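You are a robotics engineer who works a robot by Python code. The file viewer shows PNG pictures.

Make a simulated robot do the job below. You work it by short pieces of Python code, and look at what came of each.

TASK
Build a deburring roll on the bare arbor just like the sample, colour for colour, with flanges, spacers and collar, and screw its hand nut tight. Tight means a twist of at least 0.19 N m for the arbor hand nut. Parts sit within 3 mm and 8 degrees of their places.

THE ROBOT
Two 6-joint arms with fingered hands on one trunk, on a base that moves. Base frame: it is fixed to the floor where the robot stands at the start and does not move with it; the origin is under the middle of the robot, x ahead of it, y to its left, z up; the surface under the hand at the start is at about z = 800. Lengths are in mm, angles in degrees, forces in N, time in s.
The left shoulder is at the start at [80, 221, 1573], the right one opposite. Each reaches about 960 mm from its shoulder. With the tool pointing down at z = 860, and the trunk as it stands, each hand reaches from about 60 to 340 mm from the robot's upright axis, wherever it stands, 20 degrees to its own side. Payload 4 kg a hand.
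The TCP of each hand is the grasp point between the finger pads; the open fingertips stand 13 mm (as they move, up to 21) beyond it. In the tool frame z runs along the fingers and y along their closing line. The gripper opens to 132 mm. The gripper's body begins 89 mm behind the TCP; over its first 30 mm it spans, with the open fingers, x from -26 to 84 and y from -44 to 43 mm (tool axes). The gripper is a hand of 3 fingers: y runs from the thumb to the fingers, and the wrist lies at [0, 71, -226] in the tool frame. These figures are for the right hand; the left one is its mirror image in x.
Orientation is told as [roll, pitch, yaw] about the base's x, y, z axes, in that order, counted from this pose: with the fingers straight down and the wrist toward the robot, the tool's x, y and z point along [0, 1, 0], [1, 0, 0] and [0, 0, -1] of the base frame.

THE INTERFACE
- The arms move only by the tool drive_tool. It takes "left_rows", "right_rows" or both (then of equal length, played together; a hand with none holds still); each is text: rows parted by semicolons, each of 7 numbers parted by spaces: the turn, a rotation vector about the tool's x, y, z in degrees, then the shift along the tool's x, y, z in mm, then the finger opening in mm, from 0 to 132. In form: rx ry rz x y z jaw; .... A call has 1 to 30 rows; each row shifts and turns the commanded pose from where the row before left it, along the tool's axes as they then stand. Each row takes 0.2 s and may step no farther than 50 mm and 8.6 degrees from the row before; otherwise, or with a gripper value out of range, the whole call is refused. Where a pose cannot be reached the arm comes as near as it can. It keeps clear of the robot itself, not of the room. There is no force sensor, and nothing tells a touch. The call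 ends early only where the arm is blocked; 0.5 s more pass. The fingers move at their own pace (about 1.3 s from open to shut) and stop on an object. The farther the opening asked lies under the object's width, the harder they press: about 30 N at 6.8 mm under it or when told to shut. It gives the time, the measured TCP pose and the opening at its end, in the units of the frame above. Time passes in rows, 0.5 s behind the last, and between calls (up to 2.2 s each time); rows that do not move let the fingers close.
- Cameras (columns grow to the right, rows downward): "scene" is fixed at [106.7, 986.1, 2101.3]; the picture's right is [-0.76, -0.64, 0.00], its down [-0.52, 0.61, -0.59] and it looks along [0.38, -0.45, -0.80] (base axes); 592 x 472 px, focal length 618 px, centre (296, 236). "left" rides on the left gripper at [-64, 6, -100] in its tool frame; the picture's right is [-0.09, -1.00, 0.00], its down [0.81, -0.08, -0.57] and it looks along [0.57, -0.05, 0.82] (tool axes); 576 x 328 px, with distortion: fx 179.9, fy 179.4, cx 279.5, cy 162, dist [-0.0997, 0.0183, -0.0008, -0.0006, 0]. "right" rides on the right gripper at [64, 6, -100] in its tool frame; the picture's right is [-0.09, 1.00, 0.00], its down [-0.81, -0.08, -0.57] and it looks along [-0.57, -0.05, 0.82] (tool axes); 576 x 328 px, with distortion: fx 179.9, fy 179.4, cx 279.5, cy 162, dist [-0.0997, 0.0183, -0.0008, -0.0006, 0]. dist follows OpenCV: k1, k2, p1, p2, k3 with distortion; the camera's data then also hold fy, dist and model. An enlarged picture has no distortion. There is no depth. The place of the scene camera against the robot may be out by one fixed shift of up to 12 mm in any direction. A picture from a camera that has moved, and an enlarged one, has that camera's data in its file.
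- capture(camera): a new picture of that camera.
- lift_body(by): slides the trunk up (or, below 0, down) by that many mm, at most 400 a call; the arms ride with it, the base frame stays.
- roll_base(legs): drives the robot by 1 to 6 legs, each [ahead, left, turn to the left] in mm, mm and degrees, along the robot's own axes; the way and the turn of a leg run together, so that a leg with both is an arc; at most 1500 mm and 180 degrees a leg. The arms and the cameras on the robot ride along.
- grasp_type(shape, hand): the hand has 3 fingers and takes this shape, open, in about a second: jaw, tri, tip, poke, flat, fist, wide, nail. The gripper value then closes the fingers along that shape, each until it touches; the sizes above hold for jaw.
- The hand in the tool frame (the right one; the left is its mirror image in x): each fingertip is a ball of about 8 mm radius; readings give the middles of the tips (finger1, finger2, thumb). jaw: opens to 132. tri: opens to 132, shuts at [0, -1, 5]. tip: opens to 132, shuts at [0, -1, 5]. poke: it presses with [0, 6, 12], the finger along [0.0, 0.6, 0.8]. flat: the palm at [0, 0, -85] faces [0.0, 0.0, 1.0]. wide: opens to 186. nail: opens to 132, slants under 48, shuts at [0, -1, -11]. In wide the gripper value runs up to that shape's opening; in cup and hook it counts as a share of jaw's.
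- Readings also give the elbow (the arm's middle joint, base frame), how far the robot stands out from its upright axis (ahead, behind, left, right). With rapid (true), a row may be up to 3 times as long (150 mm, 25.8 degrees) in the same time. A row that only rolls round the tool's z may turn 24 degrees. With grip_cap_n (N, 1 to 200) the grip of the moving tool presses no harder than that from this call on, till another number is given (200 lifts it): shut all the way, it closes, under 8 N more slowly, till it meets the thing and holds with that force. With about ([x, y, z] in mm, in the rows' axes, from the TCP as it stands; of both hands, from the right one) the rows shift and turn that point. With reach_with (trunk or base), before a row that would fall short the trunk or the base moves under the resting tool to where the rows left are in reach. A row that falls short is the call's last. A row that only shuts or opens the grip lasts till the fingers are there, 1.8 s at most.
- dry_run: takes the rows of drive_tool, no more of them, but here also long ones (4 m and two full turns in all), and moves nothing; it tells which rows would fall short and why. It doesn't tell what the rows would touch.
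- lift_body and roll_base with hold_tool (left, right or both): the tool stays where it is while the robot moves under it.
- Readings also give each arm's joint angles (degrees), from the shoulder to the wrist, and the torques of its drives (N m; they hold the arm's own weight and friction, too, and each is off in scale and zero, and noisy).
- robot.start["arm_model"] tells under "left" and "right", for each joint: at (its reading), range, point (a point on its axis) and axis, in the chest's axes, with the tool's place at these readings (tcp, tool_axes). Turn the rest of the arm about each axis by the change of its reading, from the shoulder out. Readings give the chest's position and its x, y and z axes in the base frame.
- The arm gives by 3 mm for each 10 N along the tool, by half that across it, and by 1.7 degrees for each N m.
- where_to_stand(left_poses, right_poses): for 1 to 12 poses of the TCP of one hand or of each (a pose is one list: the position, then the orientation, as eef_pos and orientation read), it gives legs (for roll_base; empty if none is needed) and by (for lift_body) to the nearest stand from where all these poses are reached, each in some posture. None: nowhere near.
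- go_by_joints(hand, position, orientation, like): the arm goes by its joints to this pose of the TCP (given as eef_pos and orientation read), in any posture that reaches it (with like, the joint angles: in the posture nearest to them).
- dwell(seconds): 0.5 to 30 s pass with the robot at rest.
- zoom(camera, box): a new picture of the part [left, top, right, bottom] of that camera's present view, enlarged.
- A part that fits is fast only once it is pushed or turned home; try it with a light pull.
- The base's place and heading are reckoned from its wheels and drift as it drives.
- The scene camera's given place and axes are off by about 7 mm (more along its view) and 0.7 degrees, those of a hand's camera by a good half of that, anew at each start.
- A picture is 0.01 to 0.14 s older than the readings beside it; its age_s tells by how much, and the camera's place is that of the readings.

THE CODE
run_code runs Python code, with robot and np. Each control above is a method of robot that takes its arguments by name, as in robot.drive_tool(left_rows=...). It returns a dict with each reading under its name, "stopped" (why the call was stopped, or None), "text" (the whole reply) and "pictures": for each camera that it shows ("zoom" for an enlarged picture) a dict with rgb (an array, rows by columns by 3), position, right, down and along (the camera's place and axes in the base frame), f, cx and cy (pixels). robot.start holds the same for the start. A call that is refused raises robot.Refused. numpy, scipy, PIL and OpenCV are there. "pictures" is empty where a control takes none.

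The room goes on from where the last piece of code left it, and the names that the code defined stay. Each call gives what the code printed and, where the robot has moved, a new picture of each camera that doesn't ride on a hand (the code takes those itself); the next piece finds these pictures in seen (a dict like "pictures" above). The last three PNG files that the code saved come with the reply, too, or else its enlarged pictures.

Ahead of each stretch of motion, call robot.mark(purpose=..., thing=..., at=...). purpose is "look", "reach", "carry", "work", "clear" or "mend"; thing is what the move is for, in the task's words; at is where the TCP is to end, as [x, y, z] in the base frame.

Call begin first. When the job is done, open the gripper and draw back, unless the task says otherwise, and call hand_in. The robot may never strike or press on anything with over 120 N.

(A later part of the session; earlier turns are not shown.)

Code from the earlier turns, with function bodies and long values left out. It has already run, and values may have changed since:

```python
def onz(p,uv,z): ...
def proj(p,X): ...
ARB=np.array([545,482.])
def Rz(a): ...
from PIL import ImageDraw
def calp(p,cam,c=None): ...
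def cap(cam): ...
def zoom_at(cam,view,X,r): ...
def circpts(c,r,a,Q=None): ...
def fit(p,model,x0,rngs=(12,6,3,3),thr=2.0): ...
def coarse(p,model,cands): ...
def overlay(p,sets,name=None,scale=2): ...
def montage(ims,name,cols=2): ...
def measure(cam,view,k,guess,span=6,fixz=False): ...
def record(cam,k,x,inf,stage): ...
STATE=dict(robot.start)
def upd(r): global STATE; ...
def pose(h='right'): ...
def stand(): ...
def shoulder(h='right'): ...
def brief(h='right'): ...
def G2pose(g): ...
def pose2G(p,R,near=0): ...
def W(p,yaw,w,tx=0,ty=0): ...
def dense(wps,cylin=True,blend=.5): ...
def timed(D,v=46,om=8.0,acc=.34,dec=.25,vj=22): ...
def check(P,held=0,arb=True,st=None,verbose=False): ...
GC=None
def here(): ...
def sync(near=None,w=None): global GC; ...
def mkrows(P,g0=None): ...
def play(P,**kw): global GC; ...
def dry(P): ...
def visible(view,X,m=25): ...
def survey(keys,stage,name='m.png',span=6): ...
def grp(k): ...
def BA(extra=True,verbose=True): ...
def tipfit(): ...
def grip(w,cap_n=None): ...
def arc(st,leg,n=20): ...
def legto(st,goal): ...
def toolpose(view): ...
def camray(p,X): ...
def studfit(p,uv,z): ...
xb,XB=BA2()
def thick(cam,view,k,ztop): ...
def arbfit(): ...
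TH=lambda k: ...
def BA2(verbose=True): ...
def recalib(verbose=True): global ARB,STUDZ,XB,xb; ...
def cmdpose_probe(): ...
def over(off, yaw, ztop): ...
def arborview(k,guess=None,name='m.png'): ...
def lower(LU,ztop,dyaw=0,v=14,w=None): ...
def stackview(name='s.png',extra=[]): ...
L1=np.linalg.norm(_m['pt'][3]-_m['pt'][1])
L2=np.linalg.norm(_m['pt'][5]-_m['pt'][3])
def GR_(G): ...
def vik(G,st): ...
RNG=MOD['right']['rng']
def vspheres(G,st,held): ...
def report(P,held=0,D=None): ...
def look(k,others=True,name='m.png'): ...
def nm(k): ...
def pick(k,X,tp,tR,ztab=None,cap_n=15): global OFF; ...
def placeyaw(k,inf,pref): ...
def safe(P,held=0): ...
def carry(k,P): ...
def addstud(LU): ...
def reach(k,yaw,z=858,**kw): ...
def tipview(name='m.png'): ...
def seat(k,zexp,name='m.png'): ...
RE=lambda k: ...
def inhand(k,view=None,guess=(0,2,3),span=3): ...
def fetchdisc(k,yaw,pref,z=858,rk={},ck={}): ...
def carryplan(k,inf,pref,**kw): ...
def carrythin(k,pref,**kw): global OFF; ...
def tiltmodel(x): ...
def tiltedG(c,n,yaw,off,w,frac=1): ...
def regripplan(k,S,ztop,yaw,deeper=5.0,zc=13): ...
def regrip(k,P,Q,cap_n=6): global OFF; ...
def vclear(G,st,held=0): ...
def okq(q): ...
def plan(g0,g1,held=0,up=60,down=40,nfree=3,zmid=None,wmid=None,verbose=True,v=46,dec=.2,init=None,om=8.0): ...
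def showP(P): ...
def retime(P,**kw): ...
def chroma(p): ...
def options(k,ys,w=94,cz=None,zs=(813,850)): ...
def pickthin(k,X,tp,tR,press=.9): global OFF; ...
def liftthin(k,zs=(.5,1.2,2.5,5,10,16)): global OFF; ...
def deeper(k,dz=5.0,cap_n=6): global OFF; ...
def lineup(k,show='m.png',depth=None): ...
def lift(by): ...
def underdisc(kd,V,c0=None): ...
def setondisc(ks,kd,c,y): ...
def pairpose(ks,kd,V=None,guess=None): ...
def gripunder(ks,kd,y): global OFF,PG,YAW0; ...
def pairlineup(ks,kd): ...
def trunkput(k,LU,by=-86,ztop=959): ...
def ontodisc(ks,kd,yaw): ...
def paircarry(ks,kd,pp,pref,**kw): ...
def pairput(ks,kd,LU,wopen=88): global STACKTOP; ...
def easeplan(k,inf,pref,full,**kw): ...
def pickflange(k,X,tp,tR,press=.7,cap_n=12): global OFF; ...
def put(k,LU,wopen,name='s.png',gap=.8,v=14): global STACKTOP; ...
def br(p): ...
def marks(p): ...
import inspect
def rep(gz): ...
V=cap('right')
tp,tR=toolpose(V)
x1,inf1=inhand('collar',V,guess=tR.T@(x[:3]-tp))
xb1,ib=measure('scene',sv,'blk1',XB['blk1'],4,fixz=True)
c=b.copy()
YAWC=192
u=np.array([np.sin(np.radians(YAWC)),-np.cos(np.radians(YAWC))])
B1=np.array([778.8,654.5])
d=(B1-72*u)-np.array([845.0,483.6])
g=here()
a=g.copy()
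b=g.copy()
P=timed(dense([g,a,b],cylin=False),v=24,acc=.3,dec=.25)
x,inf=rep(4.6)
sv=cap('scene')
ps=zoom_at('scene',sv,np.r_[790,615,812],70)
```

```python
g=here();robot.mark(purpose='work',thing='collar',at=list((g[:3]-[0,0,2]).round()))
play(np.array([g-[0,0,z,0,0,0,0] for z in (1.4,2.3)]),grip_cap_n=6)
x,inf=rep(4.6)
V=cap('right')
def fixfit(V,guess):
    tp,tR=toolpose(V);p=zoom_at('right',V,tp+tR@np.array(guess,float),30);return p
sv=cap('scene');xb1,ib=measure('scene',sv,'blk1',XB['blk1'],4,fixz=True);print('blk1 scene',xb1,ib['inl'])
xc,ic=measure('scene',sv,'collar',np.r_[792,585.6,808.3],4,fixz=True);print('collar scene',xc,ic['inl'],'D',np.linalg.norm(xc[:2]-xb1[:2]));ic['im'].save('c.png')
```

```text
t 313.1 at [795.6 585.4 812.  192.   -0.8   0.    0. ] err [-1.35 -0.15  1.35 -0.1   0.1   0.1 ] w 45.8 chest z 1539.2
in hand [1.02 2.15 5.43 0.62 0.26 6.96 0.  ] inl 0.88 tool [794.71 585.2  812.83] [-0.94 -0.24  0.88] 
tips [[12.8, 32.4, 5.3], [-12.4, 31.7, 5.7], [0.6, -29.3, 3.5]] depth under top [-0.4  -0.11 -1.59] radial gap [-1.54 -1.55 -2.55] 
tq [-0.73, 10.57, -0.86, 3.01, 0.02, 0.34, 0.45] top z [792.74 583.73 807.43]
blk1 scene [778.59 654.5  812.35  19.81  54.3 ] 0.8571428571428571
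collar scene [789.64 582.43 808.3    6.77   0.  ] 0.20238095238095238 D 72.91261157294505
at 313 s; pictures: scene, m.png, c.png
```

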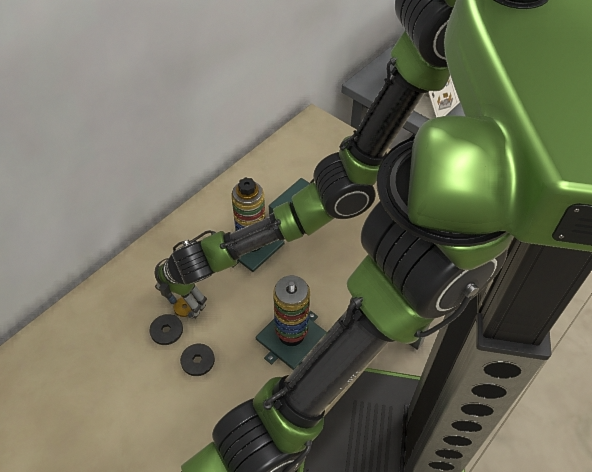

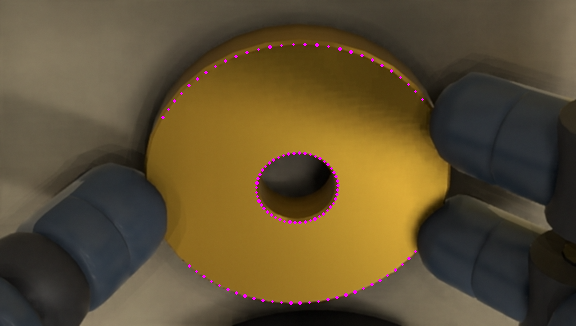

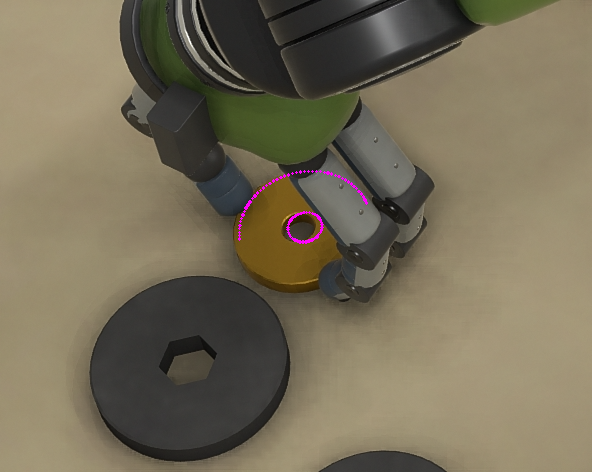

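```python
g=here();u3=np.r_[u,0]
P=np.array([g+np.r_[f*u3+[0,0,z],0,0,ty,0] for f,z,ty in ((0,19,-7.5),(20.5,17,-14.5),(20.5,13,-19),(19.5,10.6,-19))])
safe(P,26);print(mkrows(P))
robot.mark(purpose='carry',thing='collar',at=list(P[-1,:3].round()))
play(P,grip_cap_n=6)
x,inf=rep(6)
sv=cap('scene');ps=zoom_at('scene',sv,np.r_[790,615,812],70);overlay(ps,[],'c.png',scale=2)
```

```text
-0.001 -7.500 -0.052 0.000 0.265 -18.998 0.000; -0.003 -7.000 -0.049 -20.064 -0.047 4.658 0.000; -0.003 -4.500 -0.031 1.001 -0.055 3.872 0.000; 0.000 0.000 0.000 1.727 -0.031 1.943 0.000
t 314.6 at [791.6 604.5 822.6 192.   -0.8 -19.    0. ] err [-1.49  1.88  0.65  0.05 -0.12 -0.2 ] w 22.3 chest z 1538.9
in hand [ 0.76  3.77  6.72 -1.83  3.51  6.64  0.  ] inl 0.21 tool [789.89 607.78 821.96] [-1.7   3.26 -0.6 ] 
tips [[11.2, 26.9, 4.2], [-10.8, 17.3, 5.3], [-0.5, -16.9, 3.8]] depth under top [-1.14 -1.7  -3.66] radial gap [ -8.62 -16.2  -13.29] 
tq [-0.4, 9.24, -0.8, 4.01, -0.36, 0.16, 0.02] top z [785.79 608.43 815.43]
at 315 s; pictures: scene, m.png, c.png
```

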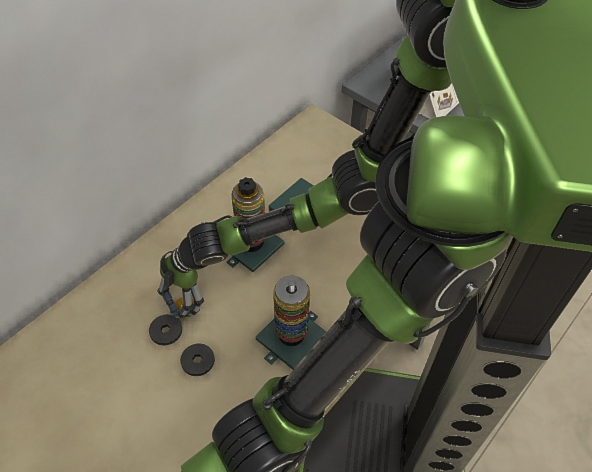

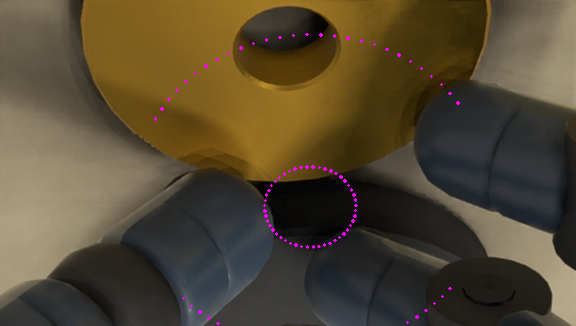

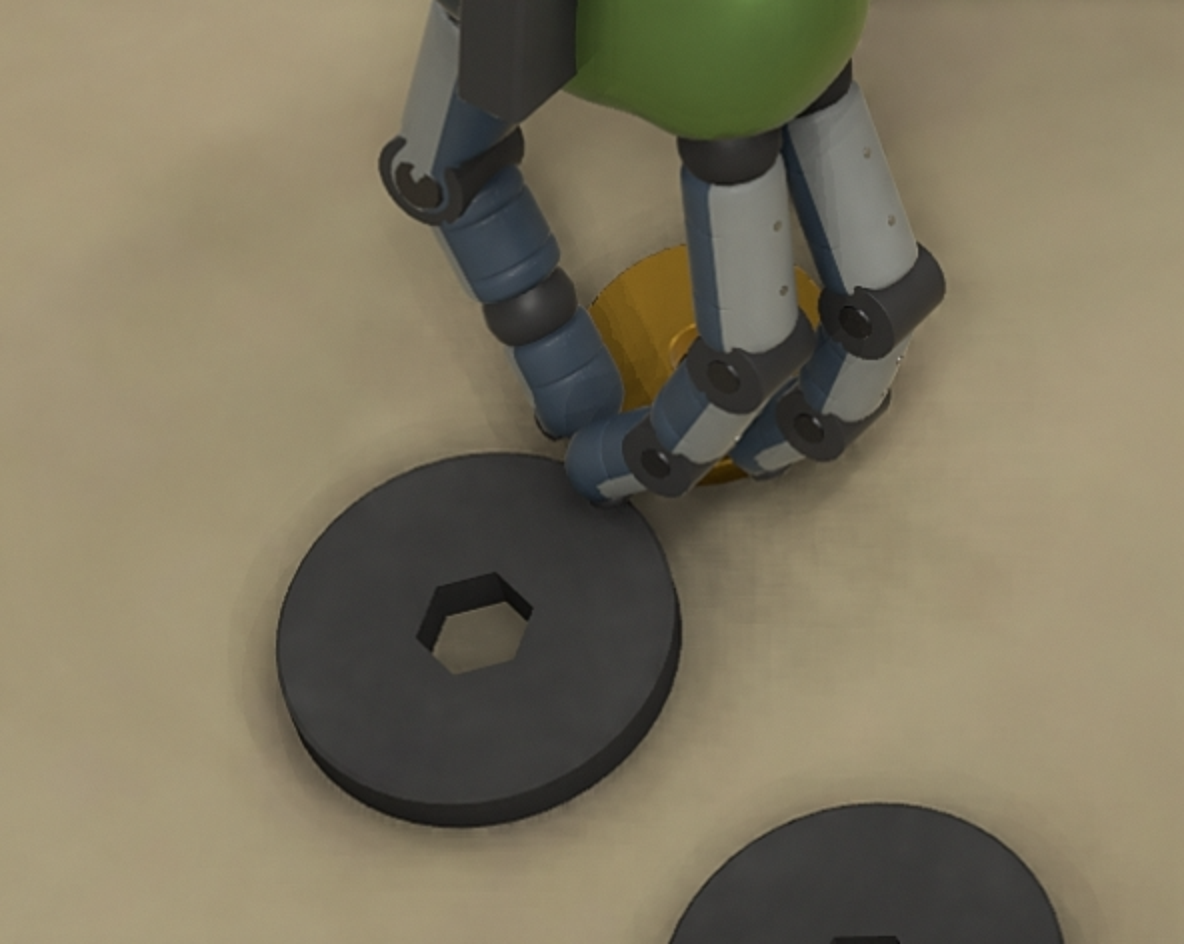

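```python
V=cap('right');sv=cap('scene')
def gridov(p,name,scale=2):
    im=overlay(p,[],scale=scale);d=ImageDraw.Draw(im)
    for x in (350,400,450):
        for y in range(-200,1300,50):
            X=np.array([x,y,800.3]);
            if (X-p['position'])@p['along']<20: continue
            uv=proj(p,X)*scale
            if 0<uv[0]<im.width and 0<uv[1]<im.height: d.ellipse([uv[0]-2,uv[1]-2,uv[0]+2,uv[1]+2],fill={350:'red',400:'cyan',450:'yellow'}[x]);
            if y%200==0 and x==400 and 0<uv[0]<im.width and 0<uv[1]<im.height: d.text((uv[0]+4,uv[1]),str(y),fill='white')
    im.save(name)
gridov(V,'a.png');gridov(sv,'b.png')
s0=robot.start['pictures']['scene'];gridov(calp(s0,'scene'),'c.png')
print(onz(sv,np.array([311,104.]),800.3))
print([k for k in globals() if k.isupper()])
```

```text
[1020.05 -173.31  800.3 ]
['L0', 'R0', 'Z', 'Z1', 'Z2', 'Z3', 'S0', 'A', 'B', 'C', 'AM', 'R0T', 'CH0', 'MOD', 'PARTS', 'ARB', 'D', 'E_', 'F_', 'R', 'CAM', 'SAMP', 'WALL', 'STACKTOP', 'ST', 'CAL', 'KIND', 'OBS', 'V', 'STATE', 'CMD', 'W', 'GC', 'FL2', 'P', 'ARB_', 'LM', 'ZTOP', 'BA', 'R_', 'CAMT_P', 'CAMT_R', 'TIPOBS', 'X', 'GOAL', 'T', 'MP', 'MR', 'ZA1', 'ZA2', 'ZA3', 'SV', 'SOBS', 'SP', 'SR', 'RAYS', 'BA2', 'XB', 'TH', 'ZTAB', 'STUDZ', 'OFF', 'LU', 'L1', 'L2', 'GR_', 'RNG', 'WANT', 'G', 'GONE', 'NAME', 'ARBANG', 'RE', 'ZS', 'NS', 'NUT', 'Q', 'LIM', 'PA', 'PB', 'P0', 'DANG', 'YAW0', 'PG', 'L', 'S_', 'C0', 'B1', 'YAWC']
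at 315 s; pictures: a.png, b.png, c.png
```

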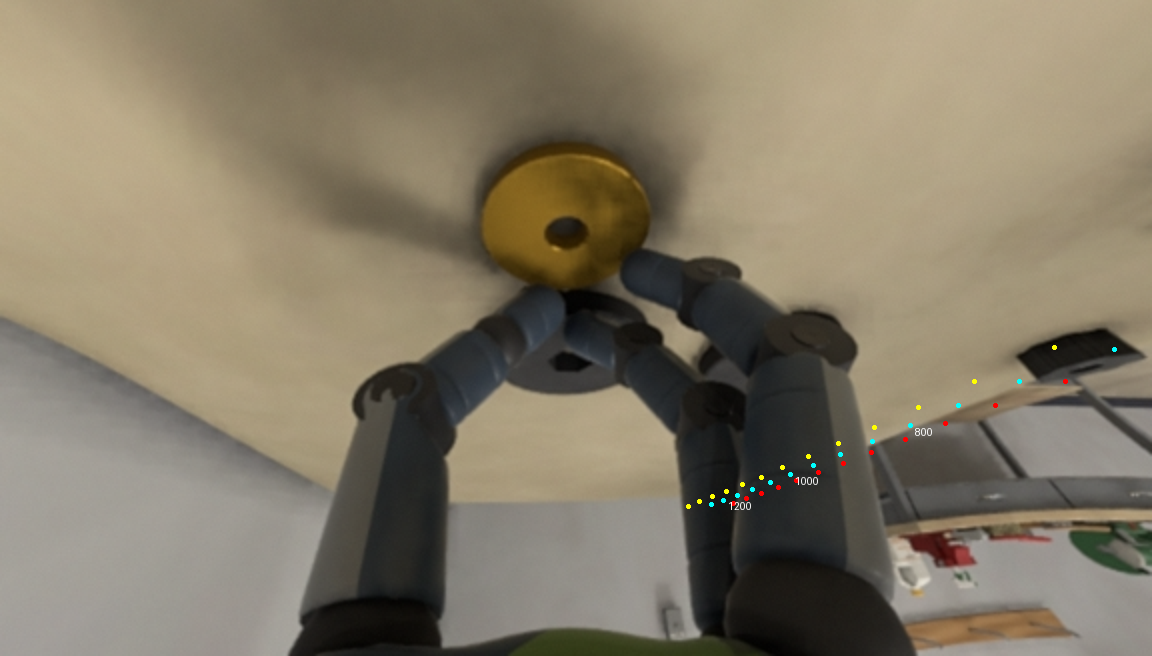

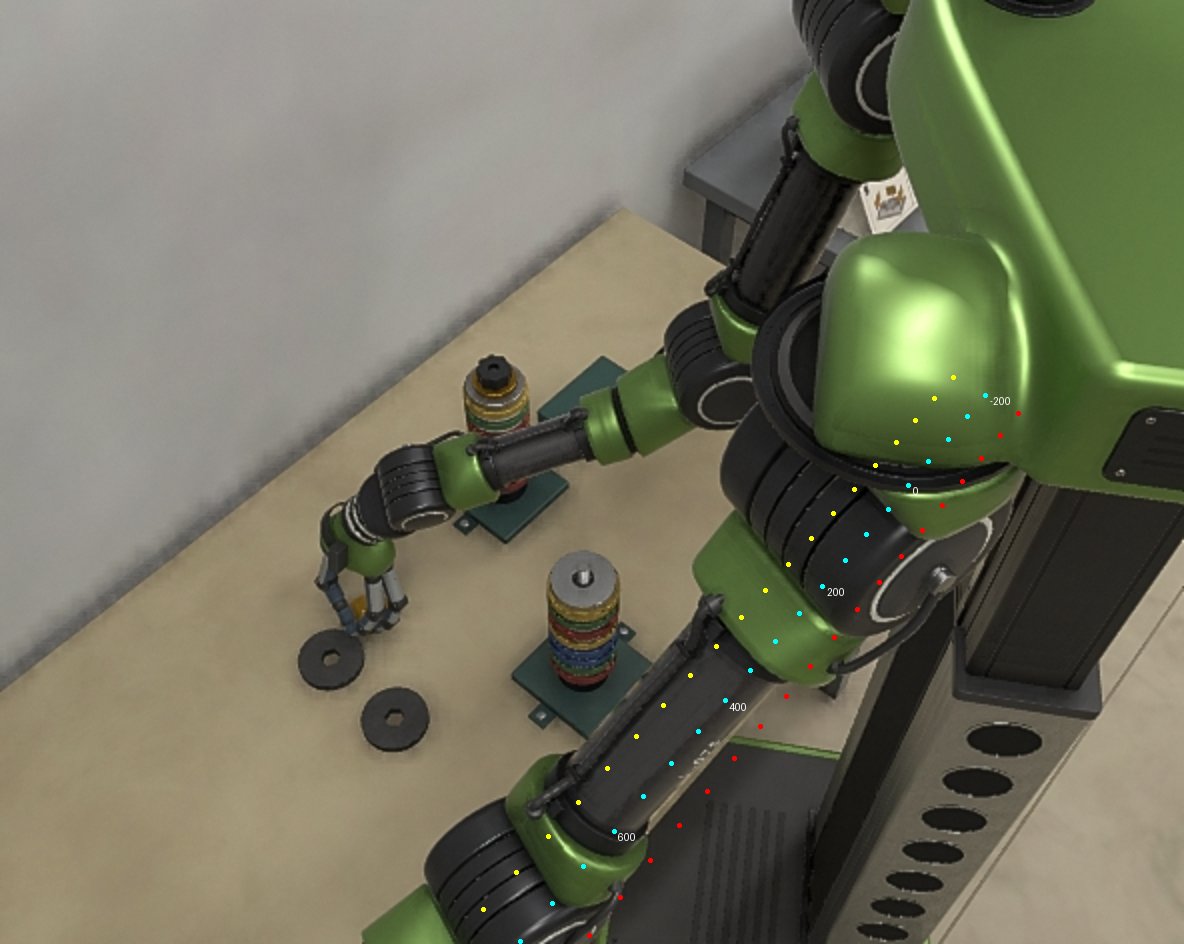

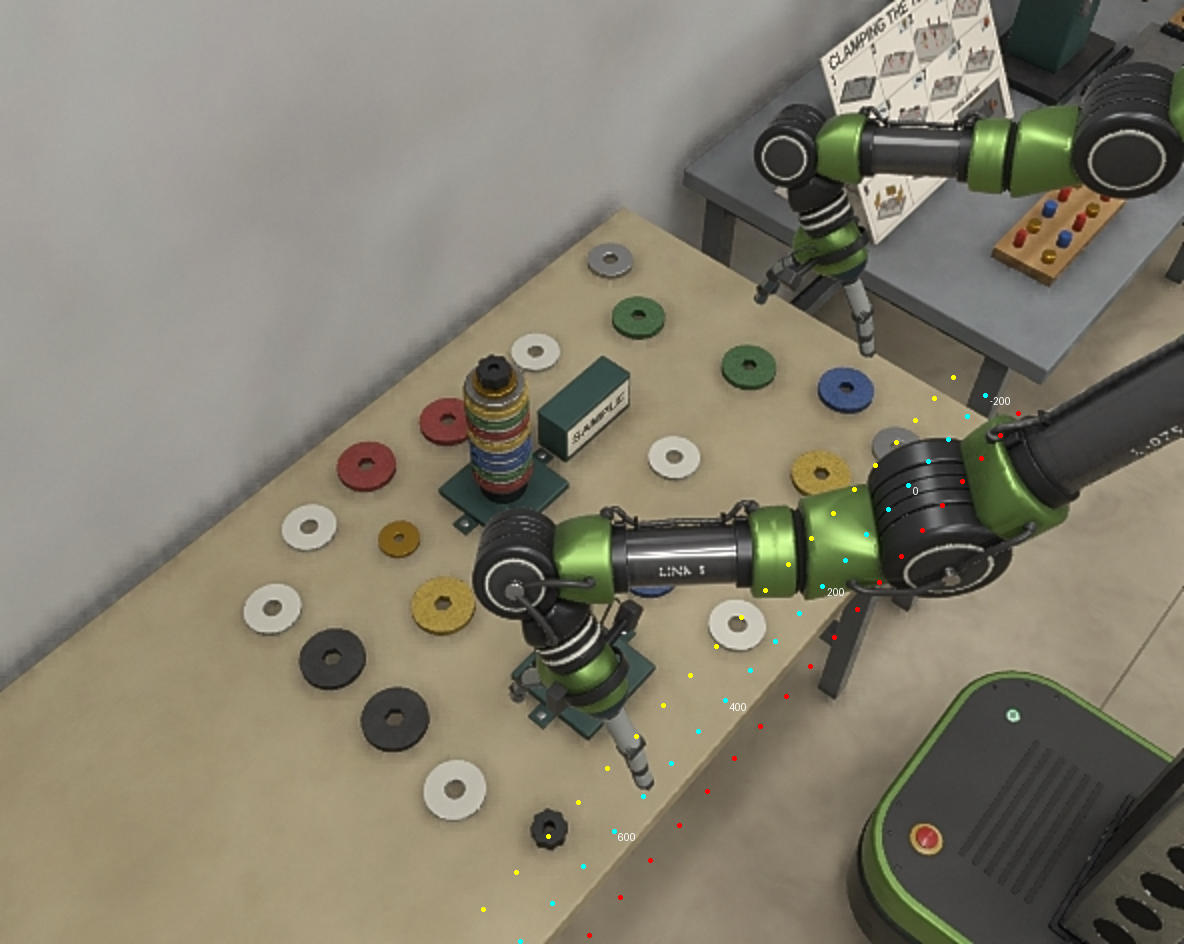

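```python
st=stand()
G=np.array([W([792,585,814],162,50,-.8),W([795,584,826],162,50,-25),W([802,607,826],142,50,-25),W([802,607,835],170,60,-14,-10),W([798,610,821],200,58,0,-19)])
q,mg,c=vclear(G,st,26);print(mg.round(0),{k:v.round(0).tolist() for k,v in c.items() if k in('sample','stud','stack','wall','body')});print(q.round(0))
g=here();g[6]=20;a=g.copy();a[2]+=13;a[6]=24;b=W([794.5,584.5,833],162,58,-.8)
P=timed(dense([g,a,b],cylin=False,blend=[(.5,.35)]),v=18,om=7.5,acc=.5,dec=.3);print(P.round(1));safe(P)
robot.mark(purpose='mend',thing='collar',at=list(b[:3].round()))
play(P)
V=cap('right');tp,tR=toolpose(V)
x,inf=measure('right',V,'collar',np.r_[792,585,808.3],6);print(x,inf['inl'],'tool',tp,'tool-GC',tp-GC[:3])
x1,inf1=inhand('collar',V,guess=tR.T@(x[:3]-tp));print(x1,inf1['inl'],inf1['c'])
sv=cap('scene');xb1,ib=measure('scene',sv,'blk1',XB['blk1'],5,fixz=True);print('blk1 scene',xb1,ib['inl'])
montage([inf1['im'],overlay(V,[],scale=1)],'m.png')
```

```text
[36. 22. 13. 43. 17.] {'sample': [120.0, 105.0, 125.0, 116.0, 80.0], 'wall': [178.0, 141.0, 143.0, 160.0, 170.0], 'stud': [92.0, 155.0, 165.0, 124.0, 107.0], 'stack': [88.0, 150.0, 160.0, 117.0, 90.0], 'body': [28.0, 32.0, 28.0, 37.0, 46.0]}
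[[ -27.   22.    0.   45.  -43.  -64.  -86.]
 [ -16.   29.    0.   38.  -15.  -62. -109.]
 [ -17.   32.    0.   32.  -16.  -64.  -87.]
 [ -20.   20.    0.   54.  -22.  -55. -107.]
 [ -18.   12.    0.   60.   -9.  -29. -139.]]
[[791.6 604.5 827.2 192.   -0.8 -19.   21.4]
 [791.9 602.2 834.1 188.5  -0.8 -16.8  27.6]
 [792.5 598.1 834.7 182.4  -0.8 -12.9  34.9]
 [793.1 594.  834.2 176.3  -0.8  -9.   41.8]
 [793.7 590.1 833.7 170.3  -0.8  -5.3  48.6]
 [794.1 587.  833.3 165.8  -0.8  -2.4  53.7]
 [794.4 585.2 833.1 163.   -0.8  -0.6  56.8]
 [794.5 584.5 833.  162.   -0.8   0.   58. ]]
t 317.4 at [794.5 584.5 833.  162.   -0.8   0.   58. ] err [-1.8 -0.8 -3.1 -0.1  0.2 -0.1] w 56.9 chest z 1539.8
[796.28 581.94 807.76   6.52   0.  ] 0.9166666666666666 tool [793.4  585.07 830.88] tool-GC [-1.1   0.57 -2.12]
[ 3.23 -3.9  20.8   0.91 -0.44  6.42  0.  ] 0.9134615384615384 [795.82 580.89 810.02]
blk1 scene [779.25 655.84 812.35  19.64  55.91] 0.8928571428571429
at 317 s; pictures: scene, m.png
```

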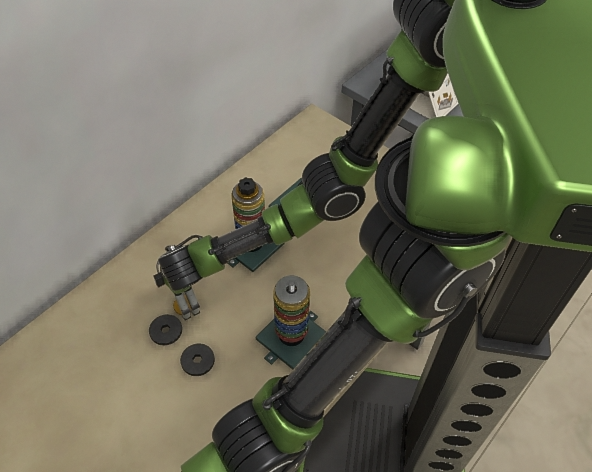

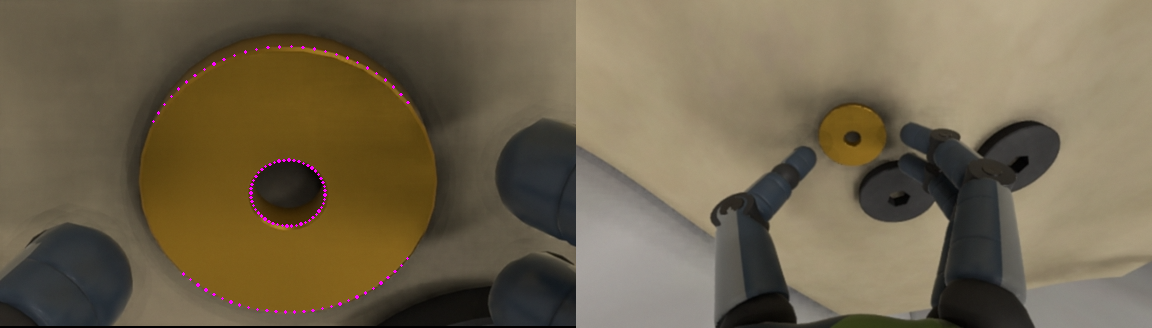

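```python
B1=xb1[:2].copy()
d=(inf1['c']+x[:3])/2-(tp+tR@np.array([0,1.3,4.6]));d[:2]-=[.5,.5];print(d)
g=here();a=g.copy();a[:2]+=d[:2];a[2]=825;b=a.copy();b[2]=814.5;b[6]=56
P=timed(dense([g,a,b],cylin=False),v=12,acc=.6,dec=.25);c=b.copy();c[6]=0
robot.mark(purpose='reach',thing='collar',at=list(b[:3].round()))
play(np.vstack([P,b,c]),grip_cap_n=8)
x,inf=rep(4.8)
```

```text
[  3.45  -4.59 -17.4 ]
t 319.5 at [797.9 579.9 814.5 162.   -0.8   0.    0. ] err [ 0.25  1.19  0.6  -0.1   0.4   0.  ] w 45.8 chest z 1539.8
in hand [ 1.45  0.84  4.64  0.59 -0.48  6.4   0.  ] inl 0.90 tool [797.52 580.1  814.15] [-0.43  0.19 -0.35] 
tips [[12.4, 31.9, 5.3], [-12.3, 33.2, 4.2], [1.2, -32.5, 4.4]] depth under top [ 0.25 -0.66  0.11] radial gap [-1.06  1.16 -0.66] 
tq [-0.52, 12.38, -0.72, 4.1, -0.23, 0.01, 0.16] top z [796.23 578.99 809.52]
at 320 s; pictures: scene, m.png
```

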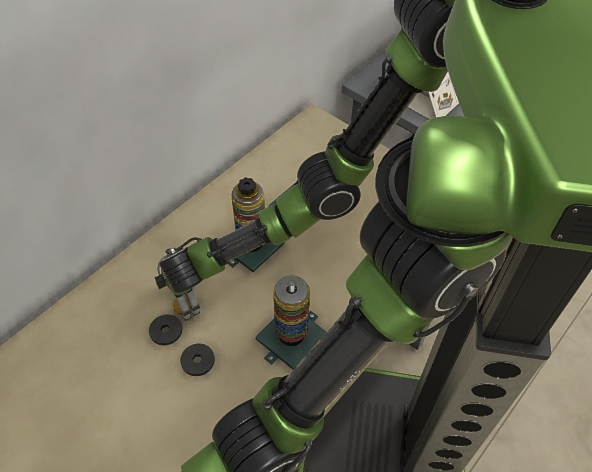

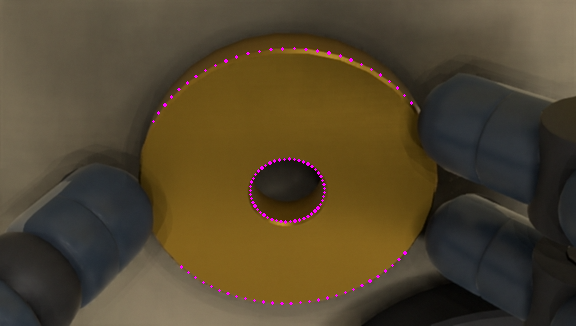

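```python
def aboutT(g0,tx,yaw=None,dT=(0,0,0),Tt=np.array([0.5,-31,3.8]),ty=None):
    p,R=G2pose(g0);T=p+R@Tt+np.array(dT,float);g=g0.copy();g[4]=tx
    if yaw is not None: g[3]=yaw
    if ty is not None: g[5]=ty
    g[:3]=T-G2pose(g)[1]@Tt;return g
GP=here()
P=np.array([GP+[0,0,1.1,0,0,0,0]]*3+[GP+[0,0,.2,0,0,0,0]]+[aboutT(GP,t,dT=(0,0,z)) for t,z in ((-1.5,-.2),(-3.5,-.3),(-6.5,-.4),(-9.5,-.4),(-12,-.4))])
safe(P,26);robot.mark(purpose='work',thing='collar',at=list(P[-1,:3].round()))
play(P,grip_cap_n=8)
x,inf=rep(5.5);print('collar normal',inf['n'].round(3),'tilt %.1f'%np.degrees(np.arccos(inf['n'][2])))
sv=cap('scene');ps=zoom_at('scene',sv,np.r_[790,615,812],70);overlay(ps,[],'c.png',scale=2)
```

```text
t 322.0 at [799.3 579.5 820.  162.  -12.    0.    0. ] err [-1.49  2.22 -2.43 -0.22  0.2  -0.2 ] w 30.9 chest z 1539.7
in hand [ 1.97  3.56  5.33 -1.79 -0.54  6.52  0.  ] inl 0.27 tool [798.66 580.02 818.22] [-0.63  0.54 -1.81] 
tips [[11.9, 21.3, 3.8], [-11.8, 22.8, 5.5], [0.5, -22.5, 3.3]] depth under top [-1.07  0.9  -2.83] radial gap [-13.67 -10.34  -7.9 ] 
tq [-0.62, 14.51, -0.89, 4.8, -0.25, 0.04, 0.15] top z [793.69 579.59 813.74]
collar normal [ 0.23 -0.07  0.97] tilt 13.8
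at 322 s; pictures: scene, m.png, c.png
```

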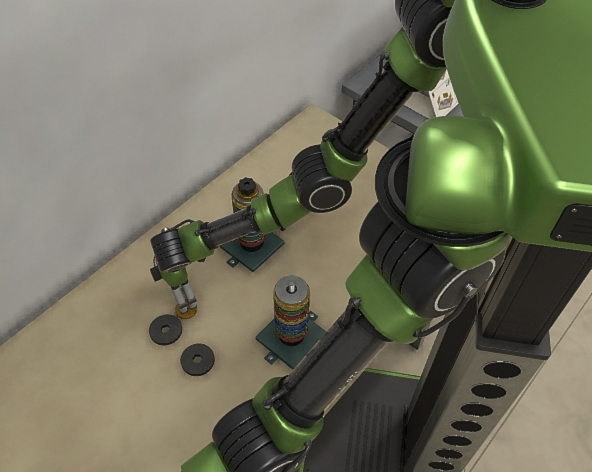

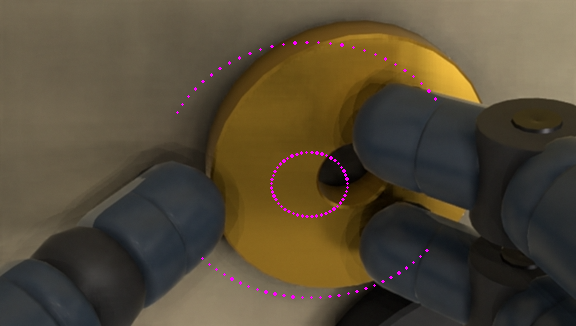

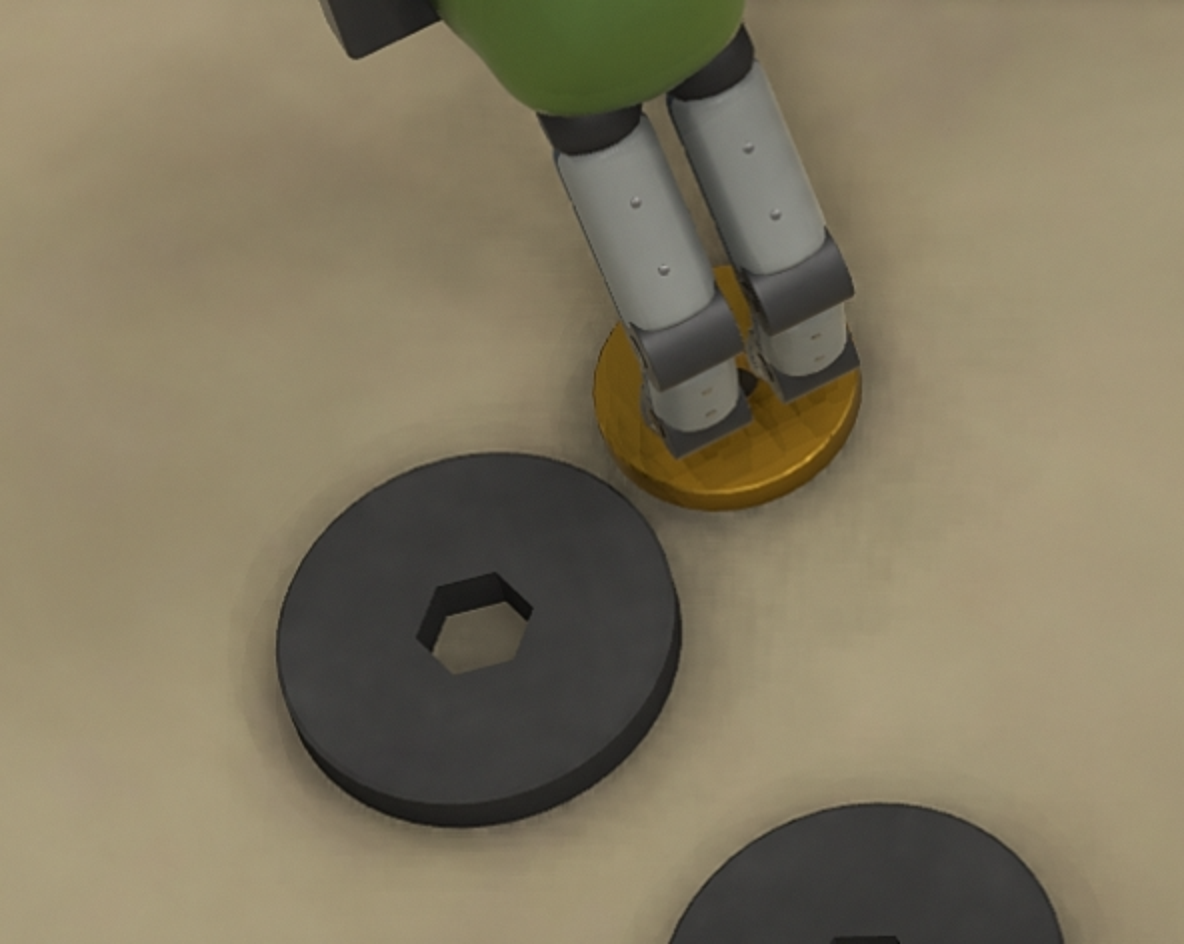

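```python
print(RNG,L1,L2,shoulder())
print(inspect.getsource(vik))
def fmap(pts,yaws,cz,tx=-.8,z=814):
    st=(*stand()[:3],cz)
    for p in pts:
        G=np.array([W([*p,z],y,46,tx) for y in yaws]);q,mg,c=vclear(G,st,26);c.pop('table');c.pop('ring');c['body']=c['body']+20
        cm=np.array(list(c.values()));names=list(c)
        print(p,' '.join('%d:%d/%d%s'%(y,mg[i],cm[:,i].min(),names[cm[:,i].argmin()][:3]) for i,y in enumerate(yaws) if mg[i]>0 and cm[:,i].min()>0))
for cz in (1540,1480,1420):
    print(cz);fmap([(785,585),(700,585),(620,600),(545,640),(545,700),(470,590),(470,710),(394,580),(394,715),(394,500),(670,450),(640,300),(394,250)],np.arange(-105,241,15),cz)
s0=calp(robot.start['pictures']['scene'],'scene')
for uv in ((549/2,942/2),(700/2,778/2),(826/2,641/2)): print(onz(s0,np.array(uv),800.3))
```

```text
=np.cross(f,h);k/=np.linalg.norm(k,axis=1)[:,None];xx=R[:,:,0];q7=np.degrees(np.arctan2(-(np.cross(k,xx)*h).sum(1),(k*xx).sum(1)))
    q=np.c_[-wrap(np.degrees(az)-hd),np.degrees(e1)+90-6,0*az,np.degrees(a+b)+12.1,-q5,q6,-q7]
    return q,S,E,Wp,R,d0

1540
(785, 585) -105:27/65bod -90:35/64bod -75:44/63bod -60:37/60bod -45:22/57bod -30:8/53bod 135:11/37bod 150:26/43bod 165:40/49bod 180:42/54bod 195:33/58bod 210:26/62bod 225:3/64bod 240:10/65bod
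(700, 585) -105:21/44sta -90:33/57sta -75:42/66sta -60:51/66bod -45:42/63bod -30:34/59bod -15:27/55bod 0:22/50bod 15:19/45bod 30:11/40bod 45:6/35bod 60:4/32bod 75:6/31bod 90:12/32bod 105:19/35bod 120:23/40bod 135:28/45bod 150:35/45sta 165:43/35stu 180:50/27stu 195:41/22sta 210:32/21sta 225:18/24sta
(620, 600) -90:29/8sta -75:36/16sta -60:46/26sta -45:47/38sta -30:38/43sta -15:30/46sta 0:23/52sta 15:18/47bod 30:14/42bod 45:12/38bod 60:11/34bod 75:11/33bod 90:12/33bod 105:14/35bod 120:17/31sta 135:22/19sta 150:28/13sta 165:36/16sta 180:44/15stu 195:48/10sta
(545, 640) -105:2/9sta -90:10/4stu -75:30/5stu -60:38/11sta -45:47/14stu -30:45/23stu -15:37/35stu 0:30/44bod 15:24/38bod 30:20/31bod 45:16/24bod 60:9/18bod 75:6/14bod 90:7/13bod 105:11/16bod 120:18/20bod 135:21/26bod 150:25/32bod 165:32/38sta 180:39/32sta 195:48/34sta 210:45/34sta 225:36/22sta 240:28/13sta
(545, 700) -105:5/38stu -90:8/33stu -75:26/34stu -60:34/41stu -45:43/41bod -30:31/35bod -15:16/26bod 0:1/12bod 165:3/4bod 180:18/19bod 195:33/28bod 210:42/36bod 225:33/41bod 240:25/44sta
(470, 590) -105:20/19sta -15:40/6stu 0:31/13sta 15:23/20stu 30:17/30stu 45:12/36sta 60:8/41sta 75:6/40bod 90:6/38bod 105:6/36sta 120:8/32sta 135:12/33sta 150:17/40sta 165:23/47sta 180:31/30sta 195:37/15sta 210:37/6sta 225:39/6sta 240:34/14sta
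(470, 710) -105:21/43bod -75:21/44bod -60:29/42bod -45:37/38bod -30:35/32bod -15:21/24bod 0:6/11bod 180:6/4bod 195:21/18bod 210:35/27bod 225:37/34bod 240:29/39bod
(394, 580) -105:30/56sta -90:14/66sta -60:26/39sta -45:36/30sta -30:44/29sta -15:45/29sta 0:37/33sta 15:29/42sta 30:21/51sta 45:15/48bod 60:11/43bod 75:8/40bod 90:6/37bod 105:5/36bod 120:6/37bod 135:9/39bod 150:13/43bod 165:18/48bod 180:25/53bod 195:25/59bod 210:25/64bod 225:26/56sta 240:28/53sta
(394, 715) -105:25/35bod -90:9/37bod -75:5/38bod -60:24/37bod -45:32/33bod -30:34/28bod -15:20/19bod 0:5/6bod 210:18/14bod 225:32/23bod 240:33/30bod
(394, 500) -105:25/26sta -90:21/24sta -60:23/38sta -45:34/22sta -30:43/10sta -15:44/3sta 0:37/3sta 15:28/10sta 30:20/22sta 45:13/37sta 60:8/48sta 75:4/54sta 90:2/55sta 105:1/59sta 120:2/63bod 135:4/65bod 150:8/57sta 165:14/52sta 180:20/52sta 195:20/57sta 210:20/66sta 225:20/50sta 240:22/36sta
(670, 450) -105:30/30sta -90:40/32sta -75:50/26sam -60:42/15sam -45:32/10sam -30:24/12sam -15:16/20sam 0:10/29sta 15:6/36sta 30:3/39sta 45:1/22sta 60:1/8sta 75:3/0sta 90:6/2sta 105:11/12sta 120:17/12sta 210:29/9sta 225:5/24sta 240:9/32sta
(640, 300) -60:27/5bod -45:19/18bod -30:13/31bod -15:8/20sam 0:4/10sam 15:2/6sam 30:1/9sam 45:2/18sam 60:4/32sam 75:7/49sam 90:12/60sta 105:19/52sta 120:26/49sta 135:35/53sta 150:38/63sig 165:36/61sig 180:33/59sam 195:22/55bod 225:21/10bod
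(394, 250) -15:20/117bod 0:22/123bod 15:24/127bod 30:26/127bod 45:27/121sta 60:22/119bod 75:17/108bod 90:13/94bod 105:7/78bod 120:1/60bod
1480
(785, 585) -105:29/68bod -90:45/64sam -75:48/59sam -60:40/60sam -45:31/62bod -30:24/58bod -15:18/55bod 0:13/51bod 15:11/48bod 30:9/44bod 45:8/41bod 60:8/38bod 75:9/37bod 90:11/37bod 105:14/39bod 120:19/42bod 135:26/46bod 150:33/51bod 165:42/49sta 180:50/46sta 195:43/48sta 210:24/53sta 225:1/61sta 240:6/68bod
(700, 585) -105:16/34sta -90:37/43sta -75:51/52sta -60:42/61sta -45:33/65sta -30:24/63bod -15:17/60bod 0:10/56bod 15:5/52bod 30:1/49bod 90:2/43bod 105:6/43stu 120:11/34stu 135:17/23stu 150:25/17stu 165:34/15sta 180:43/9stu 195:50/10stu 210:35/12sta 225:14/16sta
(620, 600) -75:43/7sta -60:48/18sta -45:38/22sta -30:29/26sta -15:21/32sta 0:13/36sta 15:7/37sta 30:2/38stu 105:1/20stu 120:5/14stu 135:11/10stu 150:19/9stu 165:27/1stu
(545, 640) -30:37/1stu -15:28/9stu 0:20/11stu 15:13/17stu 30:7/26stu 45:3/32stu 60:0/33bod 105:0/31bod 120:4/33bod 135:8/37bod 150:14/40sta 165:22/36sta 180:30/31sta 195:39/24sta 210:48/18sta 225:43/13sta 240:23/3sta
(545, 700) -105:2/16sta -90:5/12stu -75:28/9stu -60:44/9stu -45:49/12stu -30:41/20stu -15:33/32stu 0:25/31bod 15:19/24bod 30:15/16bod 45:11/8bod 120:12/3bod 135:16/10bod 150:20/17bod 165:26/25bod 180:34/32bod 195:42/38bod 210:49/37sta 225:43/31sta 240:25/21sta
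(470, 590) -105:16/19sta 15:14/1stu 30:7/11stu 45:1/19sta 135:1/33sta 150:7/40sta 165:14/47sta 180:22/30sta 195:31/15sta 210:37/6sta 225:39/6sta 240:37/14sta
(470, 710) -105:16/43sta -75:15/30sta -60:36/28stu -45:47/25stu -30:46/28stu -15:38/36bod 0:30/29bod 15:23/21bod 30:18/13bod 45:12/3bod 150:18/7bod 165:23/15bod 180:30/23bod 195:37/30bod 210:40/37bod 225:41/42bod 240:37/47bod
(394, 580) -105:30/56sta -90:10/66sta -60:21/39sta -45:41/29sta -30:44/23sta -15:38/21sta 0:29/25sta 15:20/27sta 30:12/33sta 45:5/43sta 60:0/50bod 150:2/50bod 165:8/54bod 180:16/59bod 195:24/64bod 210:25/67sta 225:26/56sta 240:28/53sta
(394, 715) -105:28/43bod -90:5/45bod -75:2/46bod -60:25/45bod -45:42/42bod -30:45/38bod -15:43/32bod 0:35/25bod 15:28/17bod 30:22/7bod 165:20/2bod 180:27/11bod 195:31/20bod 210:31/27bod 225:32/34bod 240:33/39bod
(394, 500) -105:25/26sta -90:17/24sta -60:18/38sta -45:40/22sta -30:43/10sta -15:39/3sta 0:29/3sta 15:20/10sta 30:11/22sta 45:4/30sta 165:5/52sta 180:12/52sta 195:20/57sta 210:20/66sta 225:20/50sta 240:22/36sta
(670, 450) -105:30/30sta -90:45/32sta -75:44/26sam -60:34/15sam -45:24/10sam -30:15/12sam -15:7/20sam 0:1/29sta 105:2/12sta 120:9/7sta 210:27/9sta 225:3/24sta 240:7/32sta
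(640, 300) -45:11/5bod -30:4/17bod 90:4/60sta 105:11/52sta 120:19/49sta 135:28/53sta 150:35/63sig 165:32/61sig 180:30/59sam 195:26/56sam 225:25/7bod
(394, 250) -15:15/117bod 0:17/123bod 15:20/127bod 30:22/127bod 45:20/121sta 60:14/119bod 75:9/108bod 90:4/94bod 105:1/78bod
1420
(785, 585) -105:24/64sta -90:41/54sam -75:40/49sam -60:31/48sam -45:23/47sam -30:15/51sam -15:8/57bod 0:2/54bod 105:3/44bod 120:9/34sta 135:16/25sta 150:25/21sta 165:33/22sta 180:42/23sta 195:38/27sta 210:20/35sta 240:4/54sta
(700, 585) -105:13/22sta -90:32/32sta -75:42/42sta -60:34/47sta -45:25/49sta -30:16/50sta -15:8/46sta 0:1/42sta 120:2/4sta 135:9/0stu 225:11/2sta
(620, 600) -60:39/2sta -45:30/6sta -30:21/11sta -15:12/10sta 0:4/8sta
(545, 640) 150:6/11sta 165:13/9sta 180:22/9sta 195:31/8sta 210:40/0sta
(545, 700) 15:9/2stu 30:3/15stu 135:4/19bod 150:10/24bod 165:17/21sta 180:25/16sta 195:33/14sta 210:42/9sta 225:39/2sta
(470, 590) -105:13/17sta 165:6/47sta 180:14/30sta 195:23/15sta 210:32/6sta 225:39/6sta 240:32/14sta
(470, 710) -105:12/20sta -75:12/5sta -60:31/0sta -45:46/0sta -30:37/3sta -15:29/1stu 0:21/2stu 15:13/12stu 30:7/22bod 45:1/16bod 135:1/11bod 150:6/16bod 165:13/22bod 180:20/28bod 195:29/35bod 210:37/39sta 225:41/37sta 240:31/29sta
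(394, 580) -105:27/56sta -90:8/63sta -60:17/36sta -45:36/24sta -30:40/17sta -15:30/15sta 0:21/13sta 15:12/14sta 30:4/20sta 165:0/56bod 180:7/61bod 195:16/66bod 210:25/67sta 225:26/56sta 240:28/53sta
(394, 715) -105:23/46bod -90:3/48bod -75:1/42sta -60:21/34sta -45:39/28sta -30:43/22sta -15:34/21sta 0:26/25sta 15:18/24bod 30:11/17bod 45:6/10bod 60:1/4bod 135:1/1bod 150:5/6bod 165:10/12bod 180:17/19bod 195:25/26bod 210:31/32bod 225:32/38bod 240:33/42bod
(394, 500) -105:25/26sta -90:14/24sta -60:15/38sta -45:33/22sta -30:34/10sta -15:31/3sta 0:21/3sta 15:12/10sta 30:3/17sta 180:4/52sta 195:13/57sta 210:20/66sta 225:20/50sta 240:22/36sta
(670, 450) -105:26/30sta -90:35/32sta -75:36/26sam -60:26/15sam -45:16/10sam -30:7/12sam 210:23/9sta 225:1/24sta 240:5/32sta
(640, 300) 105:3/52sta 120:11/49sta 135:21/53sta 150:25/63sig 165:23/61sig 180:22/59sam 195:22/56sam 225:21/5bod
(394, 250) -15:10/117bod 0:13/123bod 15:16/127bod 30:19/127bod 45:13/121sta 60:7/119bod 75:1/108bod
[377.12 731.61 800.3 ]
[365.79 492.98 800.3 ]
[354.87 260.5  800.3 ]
at 322 s; pictures: none, as the robot has not moved
```

```python
sv=cap('scene');V=cap('right')
ps=zoom_at('scene',sv,np.r_[560,560,805],110);overlay(ps,[],'a.png',scale=2);PS=ps
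p2=zoom_at('scene',sv,np.r_[786,585,808],36);vv=p2['position']-np.r_[786,585,808];b0=np.arctan2(vv[1],vv[0])
def m2(y):
    P,T=circpts([y[0],y[1],808.0],25.8,b0+np.r_[np.linspace(1.6,2.2,8),np.linspace(-1.8,-1.5,3)]);P2,T2=circpts([y[0],y[1],800.8],26,b0+np.linspace(-1.5,1.5,40));return np.r_[P,P2],np.r_[T,T2]
gq=np.arange(-6,6.1,.5);y2=coarse(p2,m2,[[786+i,585+j] for i in gq for j in gq]);y2,i2=fit(p2,m2,y2,(3,2,2));print(y2,i2['inl']);overlay(p2,[(i2['uv'],'magenta')],'b.png',scale=1)
print(STATE['right_gripper_width'],STATE['t'])
```

```text
[784.61 585.48] 0.8431372549019608
30.9 322.0
at 322 s; pictures: a.png, b.png
```

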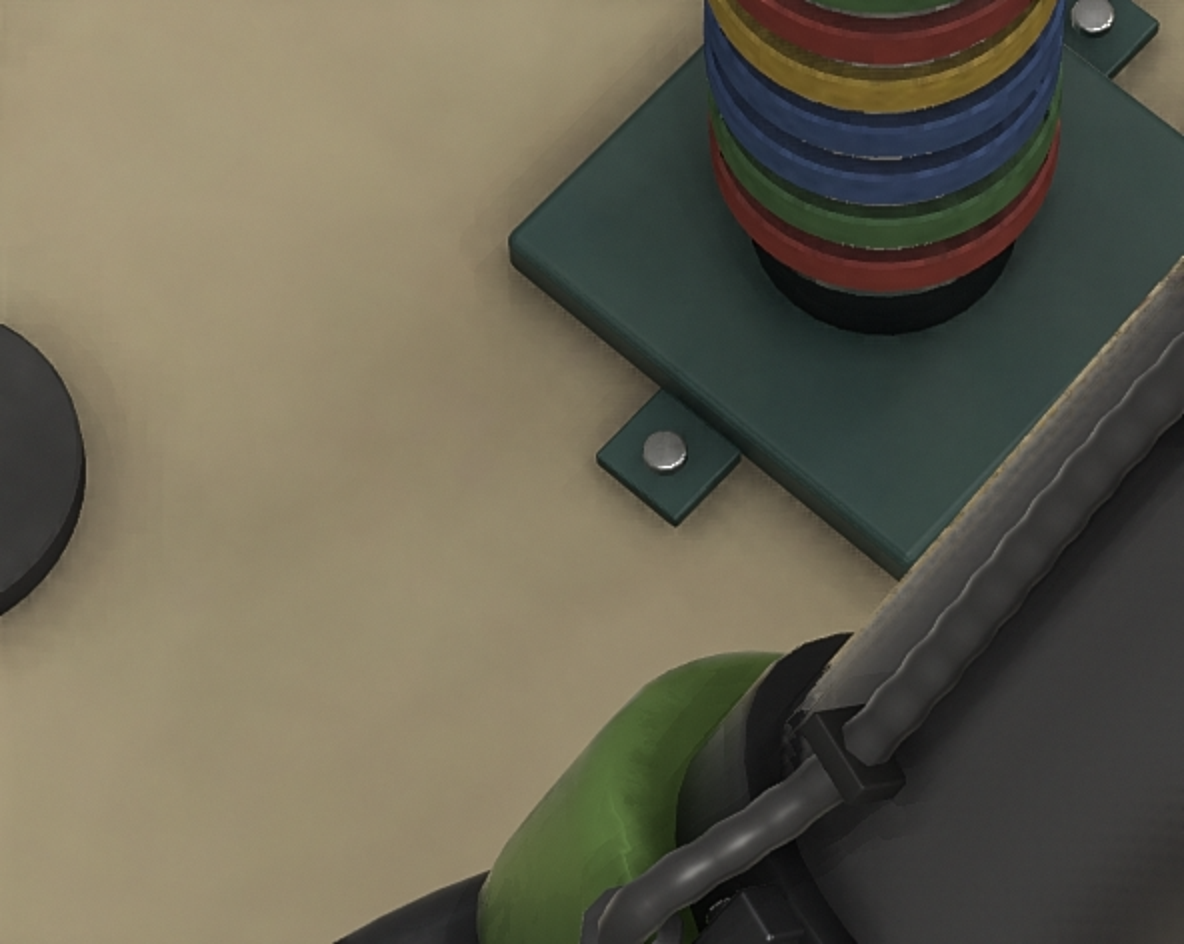

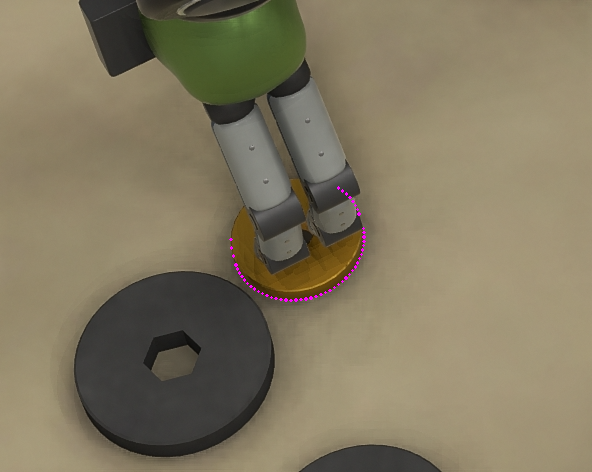

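```python
for uv,z in (((510,262),800.3),((902,580),800.3),((598,462),800.3),((676,525),800.3)): print(onz(PS,np.array(uv)/2,z))
xb2,ib=measure('scene',sv,'blk2',XB['blk2'],4,fixz=True);print(xb2)
NUT=np.array([450.9,645.4,818.3])
def flatclear(D):
    out={k:1e9 for k in('blk1','blk2','nut','plate','tab')}
    for g in D:
        p,R=G2pose(g);t=max(g[6],46)/2+8
        S=[(p[:2],27)]+[((p+R@np.array(v))[:2],r) for v,r in (((12,t+1,5),10),((-12,t+1,5),10),((0,-t-1,5),11),((12,t+12,-12),10),((-12,t+12,-12),10),((0,-t-12,-12),11))]
        for i,(c,r) in enumerate(S):
            out['nut']=min(out['nut'],np.linalg.norm(c-NUT[:2])-20-r)
            if i>3: continue
            out['blk1']=min(out['blk1'],np.linalg.norm(c-B1)-38-r);out['blk2']=min(out['blk2'],np.linalg.norm(c-xb2[:2])-38-r)
            q=Rz(2.7)[:2,:2]@(c-ARB)
            out['plate']=min(out['plate'],np.linalg.norm(np.maximum(np.abs(q)-[61,66],0))-r);out['tab']=min(out['tab'],np.linalg.norm(np.maximum(np.abs(q)-[14,92],0))-r)
    return {k:round(v,1) for k,v in out.items()}
for wps in ([(785,585,168),(730,578,168),(650,580,168),(585,618,172),(520,622,176),(468,586,180),(420,580,180),(389,580,178)],):
    D=dense([W([x_,y_,814.5],yw,46,-.8) for x_,y_,yw in wps],cylin=False);print(flatclear(D));Pd=timed(D,v=28,om=5,acc=.25,dec=.2);report(Pd,26,D)
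```

```text
[605.94 536.96 800.3 ]
[489.94 538.8  800.3 ]
[558.58 560.47 800.3 ]
[535.72 560.64 800.3 ]
[668.55 661.32 812.35  19.58  38.74]
{'blk1': np.float64(6.1), 'blk2': np.float64(13.3), 'nut': np.float64(-6.1), 'plate': np.float64(18.3), 'tab': np.float64(18.8)}
rows 19 margin 23.8 {'sample': 117, 'wall': 183, 'sign': 241, 'stud': 15, 'stack': 11, 'table': -12, 'ring': 57, 'body': 30} zmax 815 tilt 1 max dq [4. 3. 0. 4. 1. 3. 3.]
at 322 s; pictures: 797_zoom.png
```

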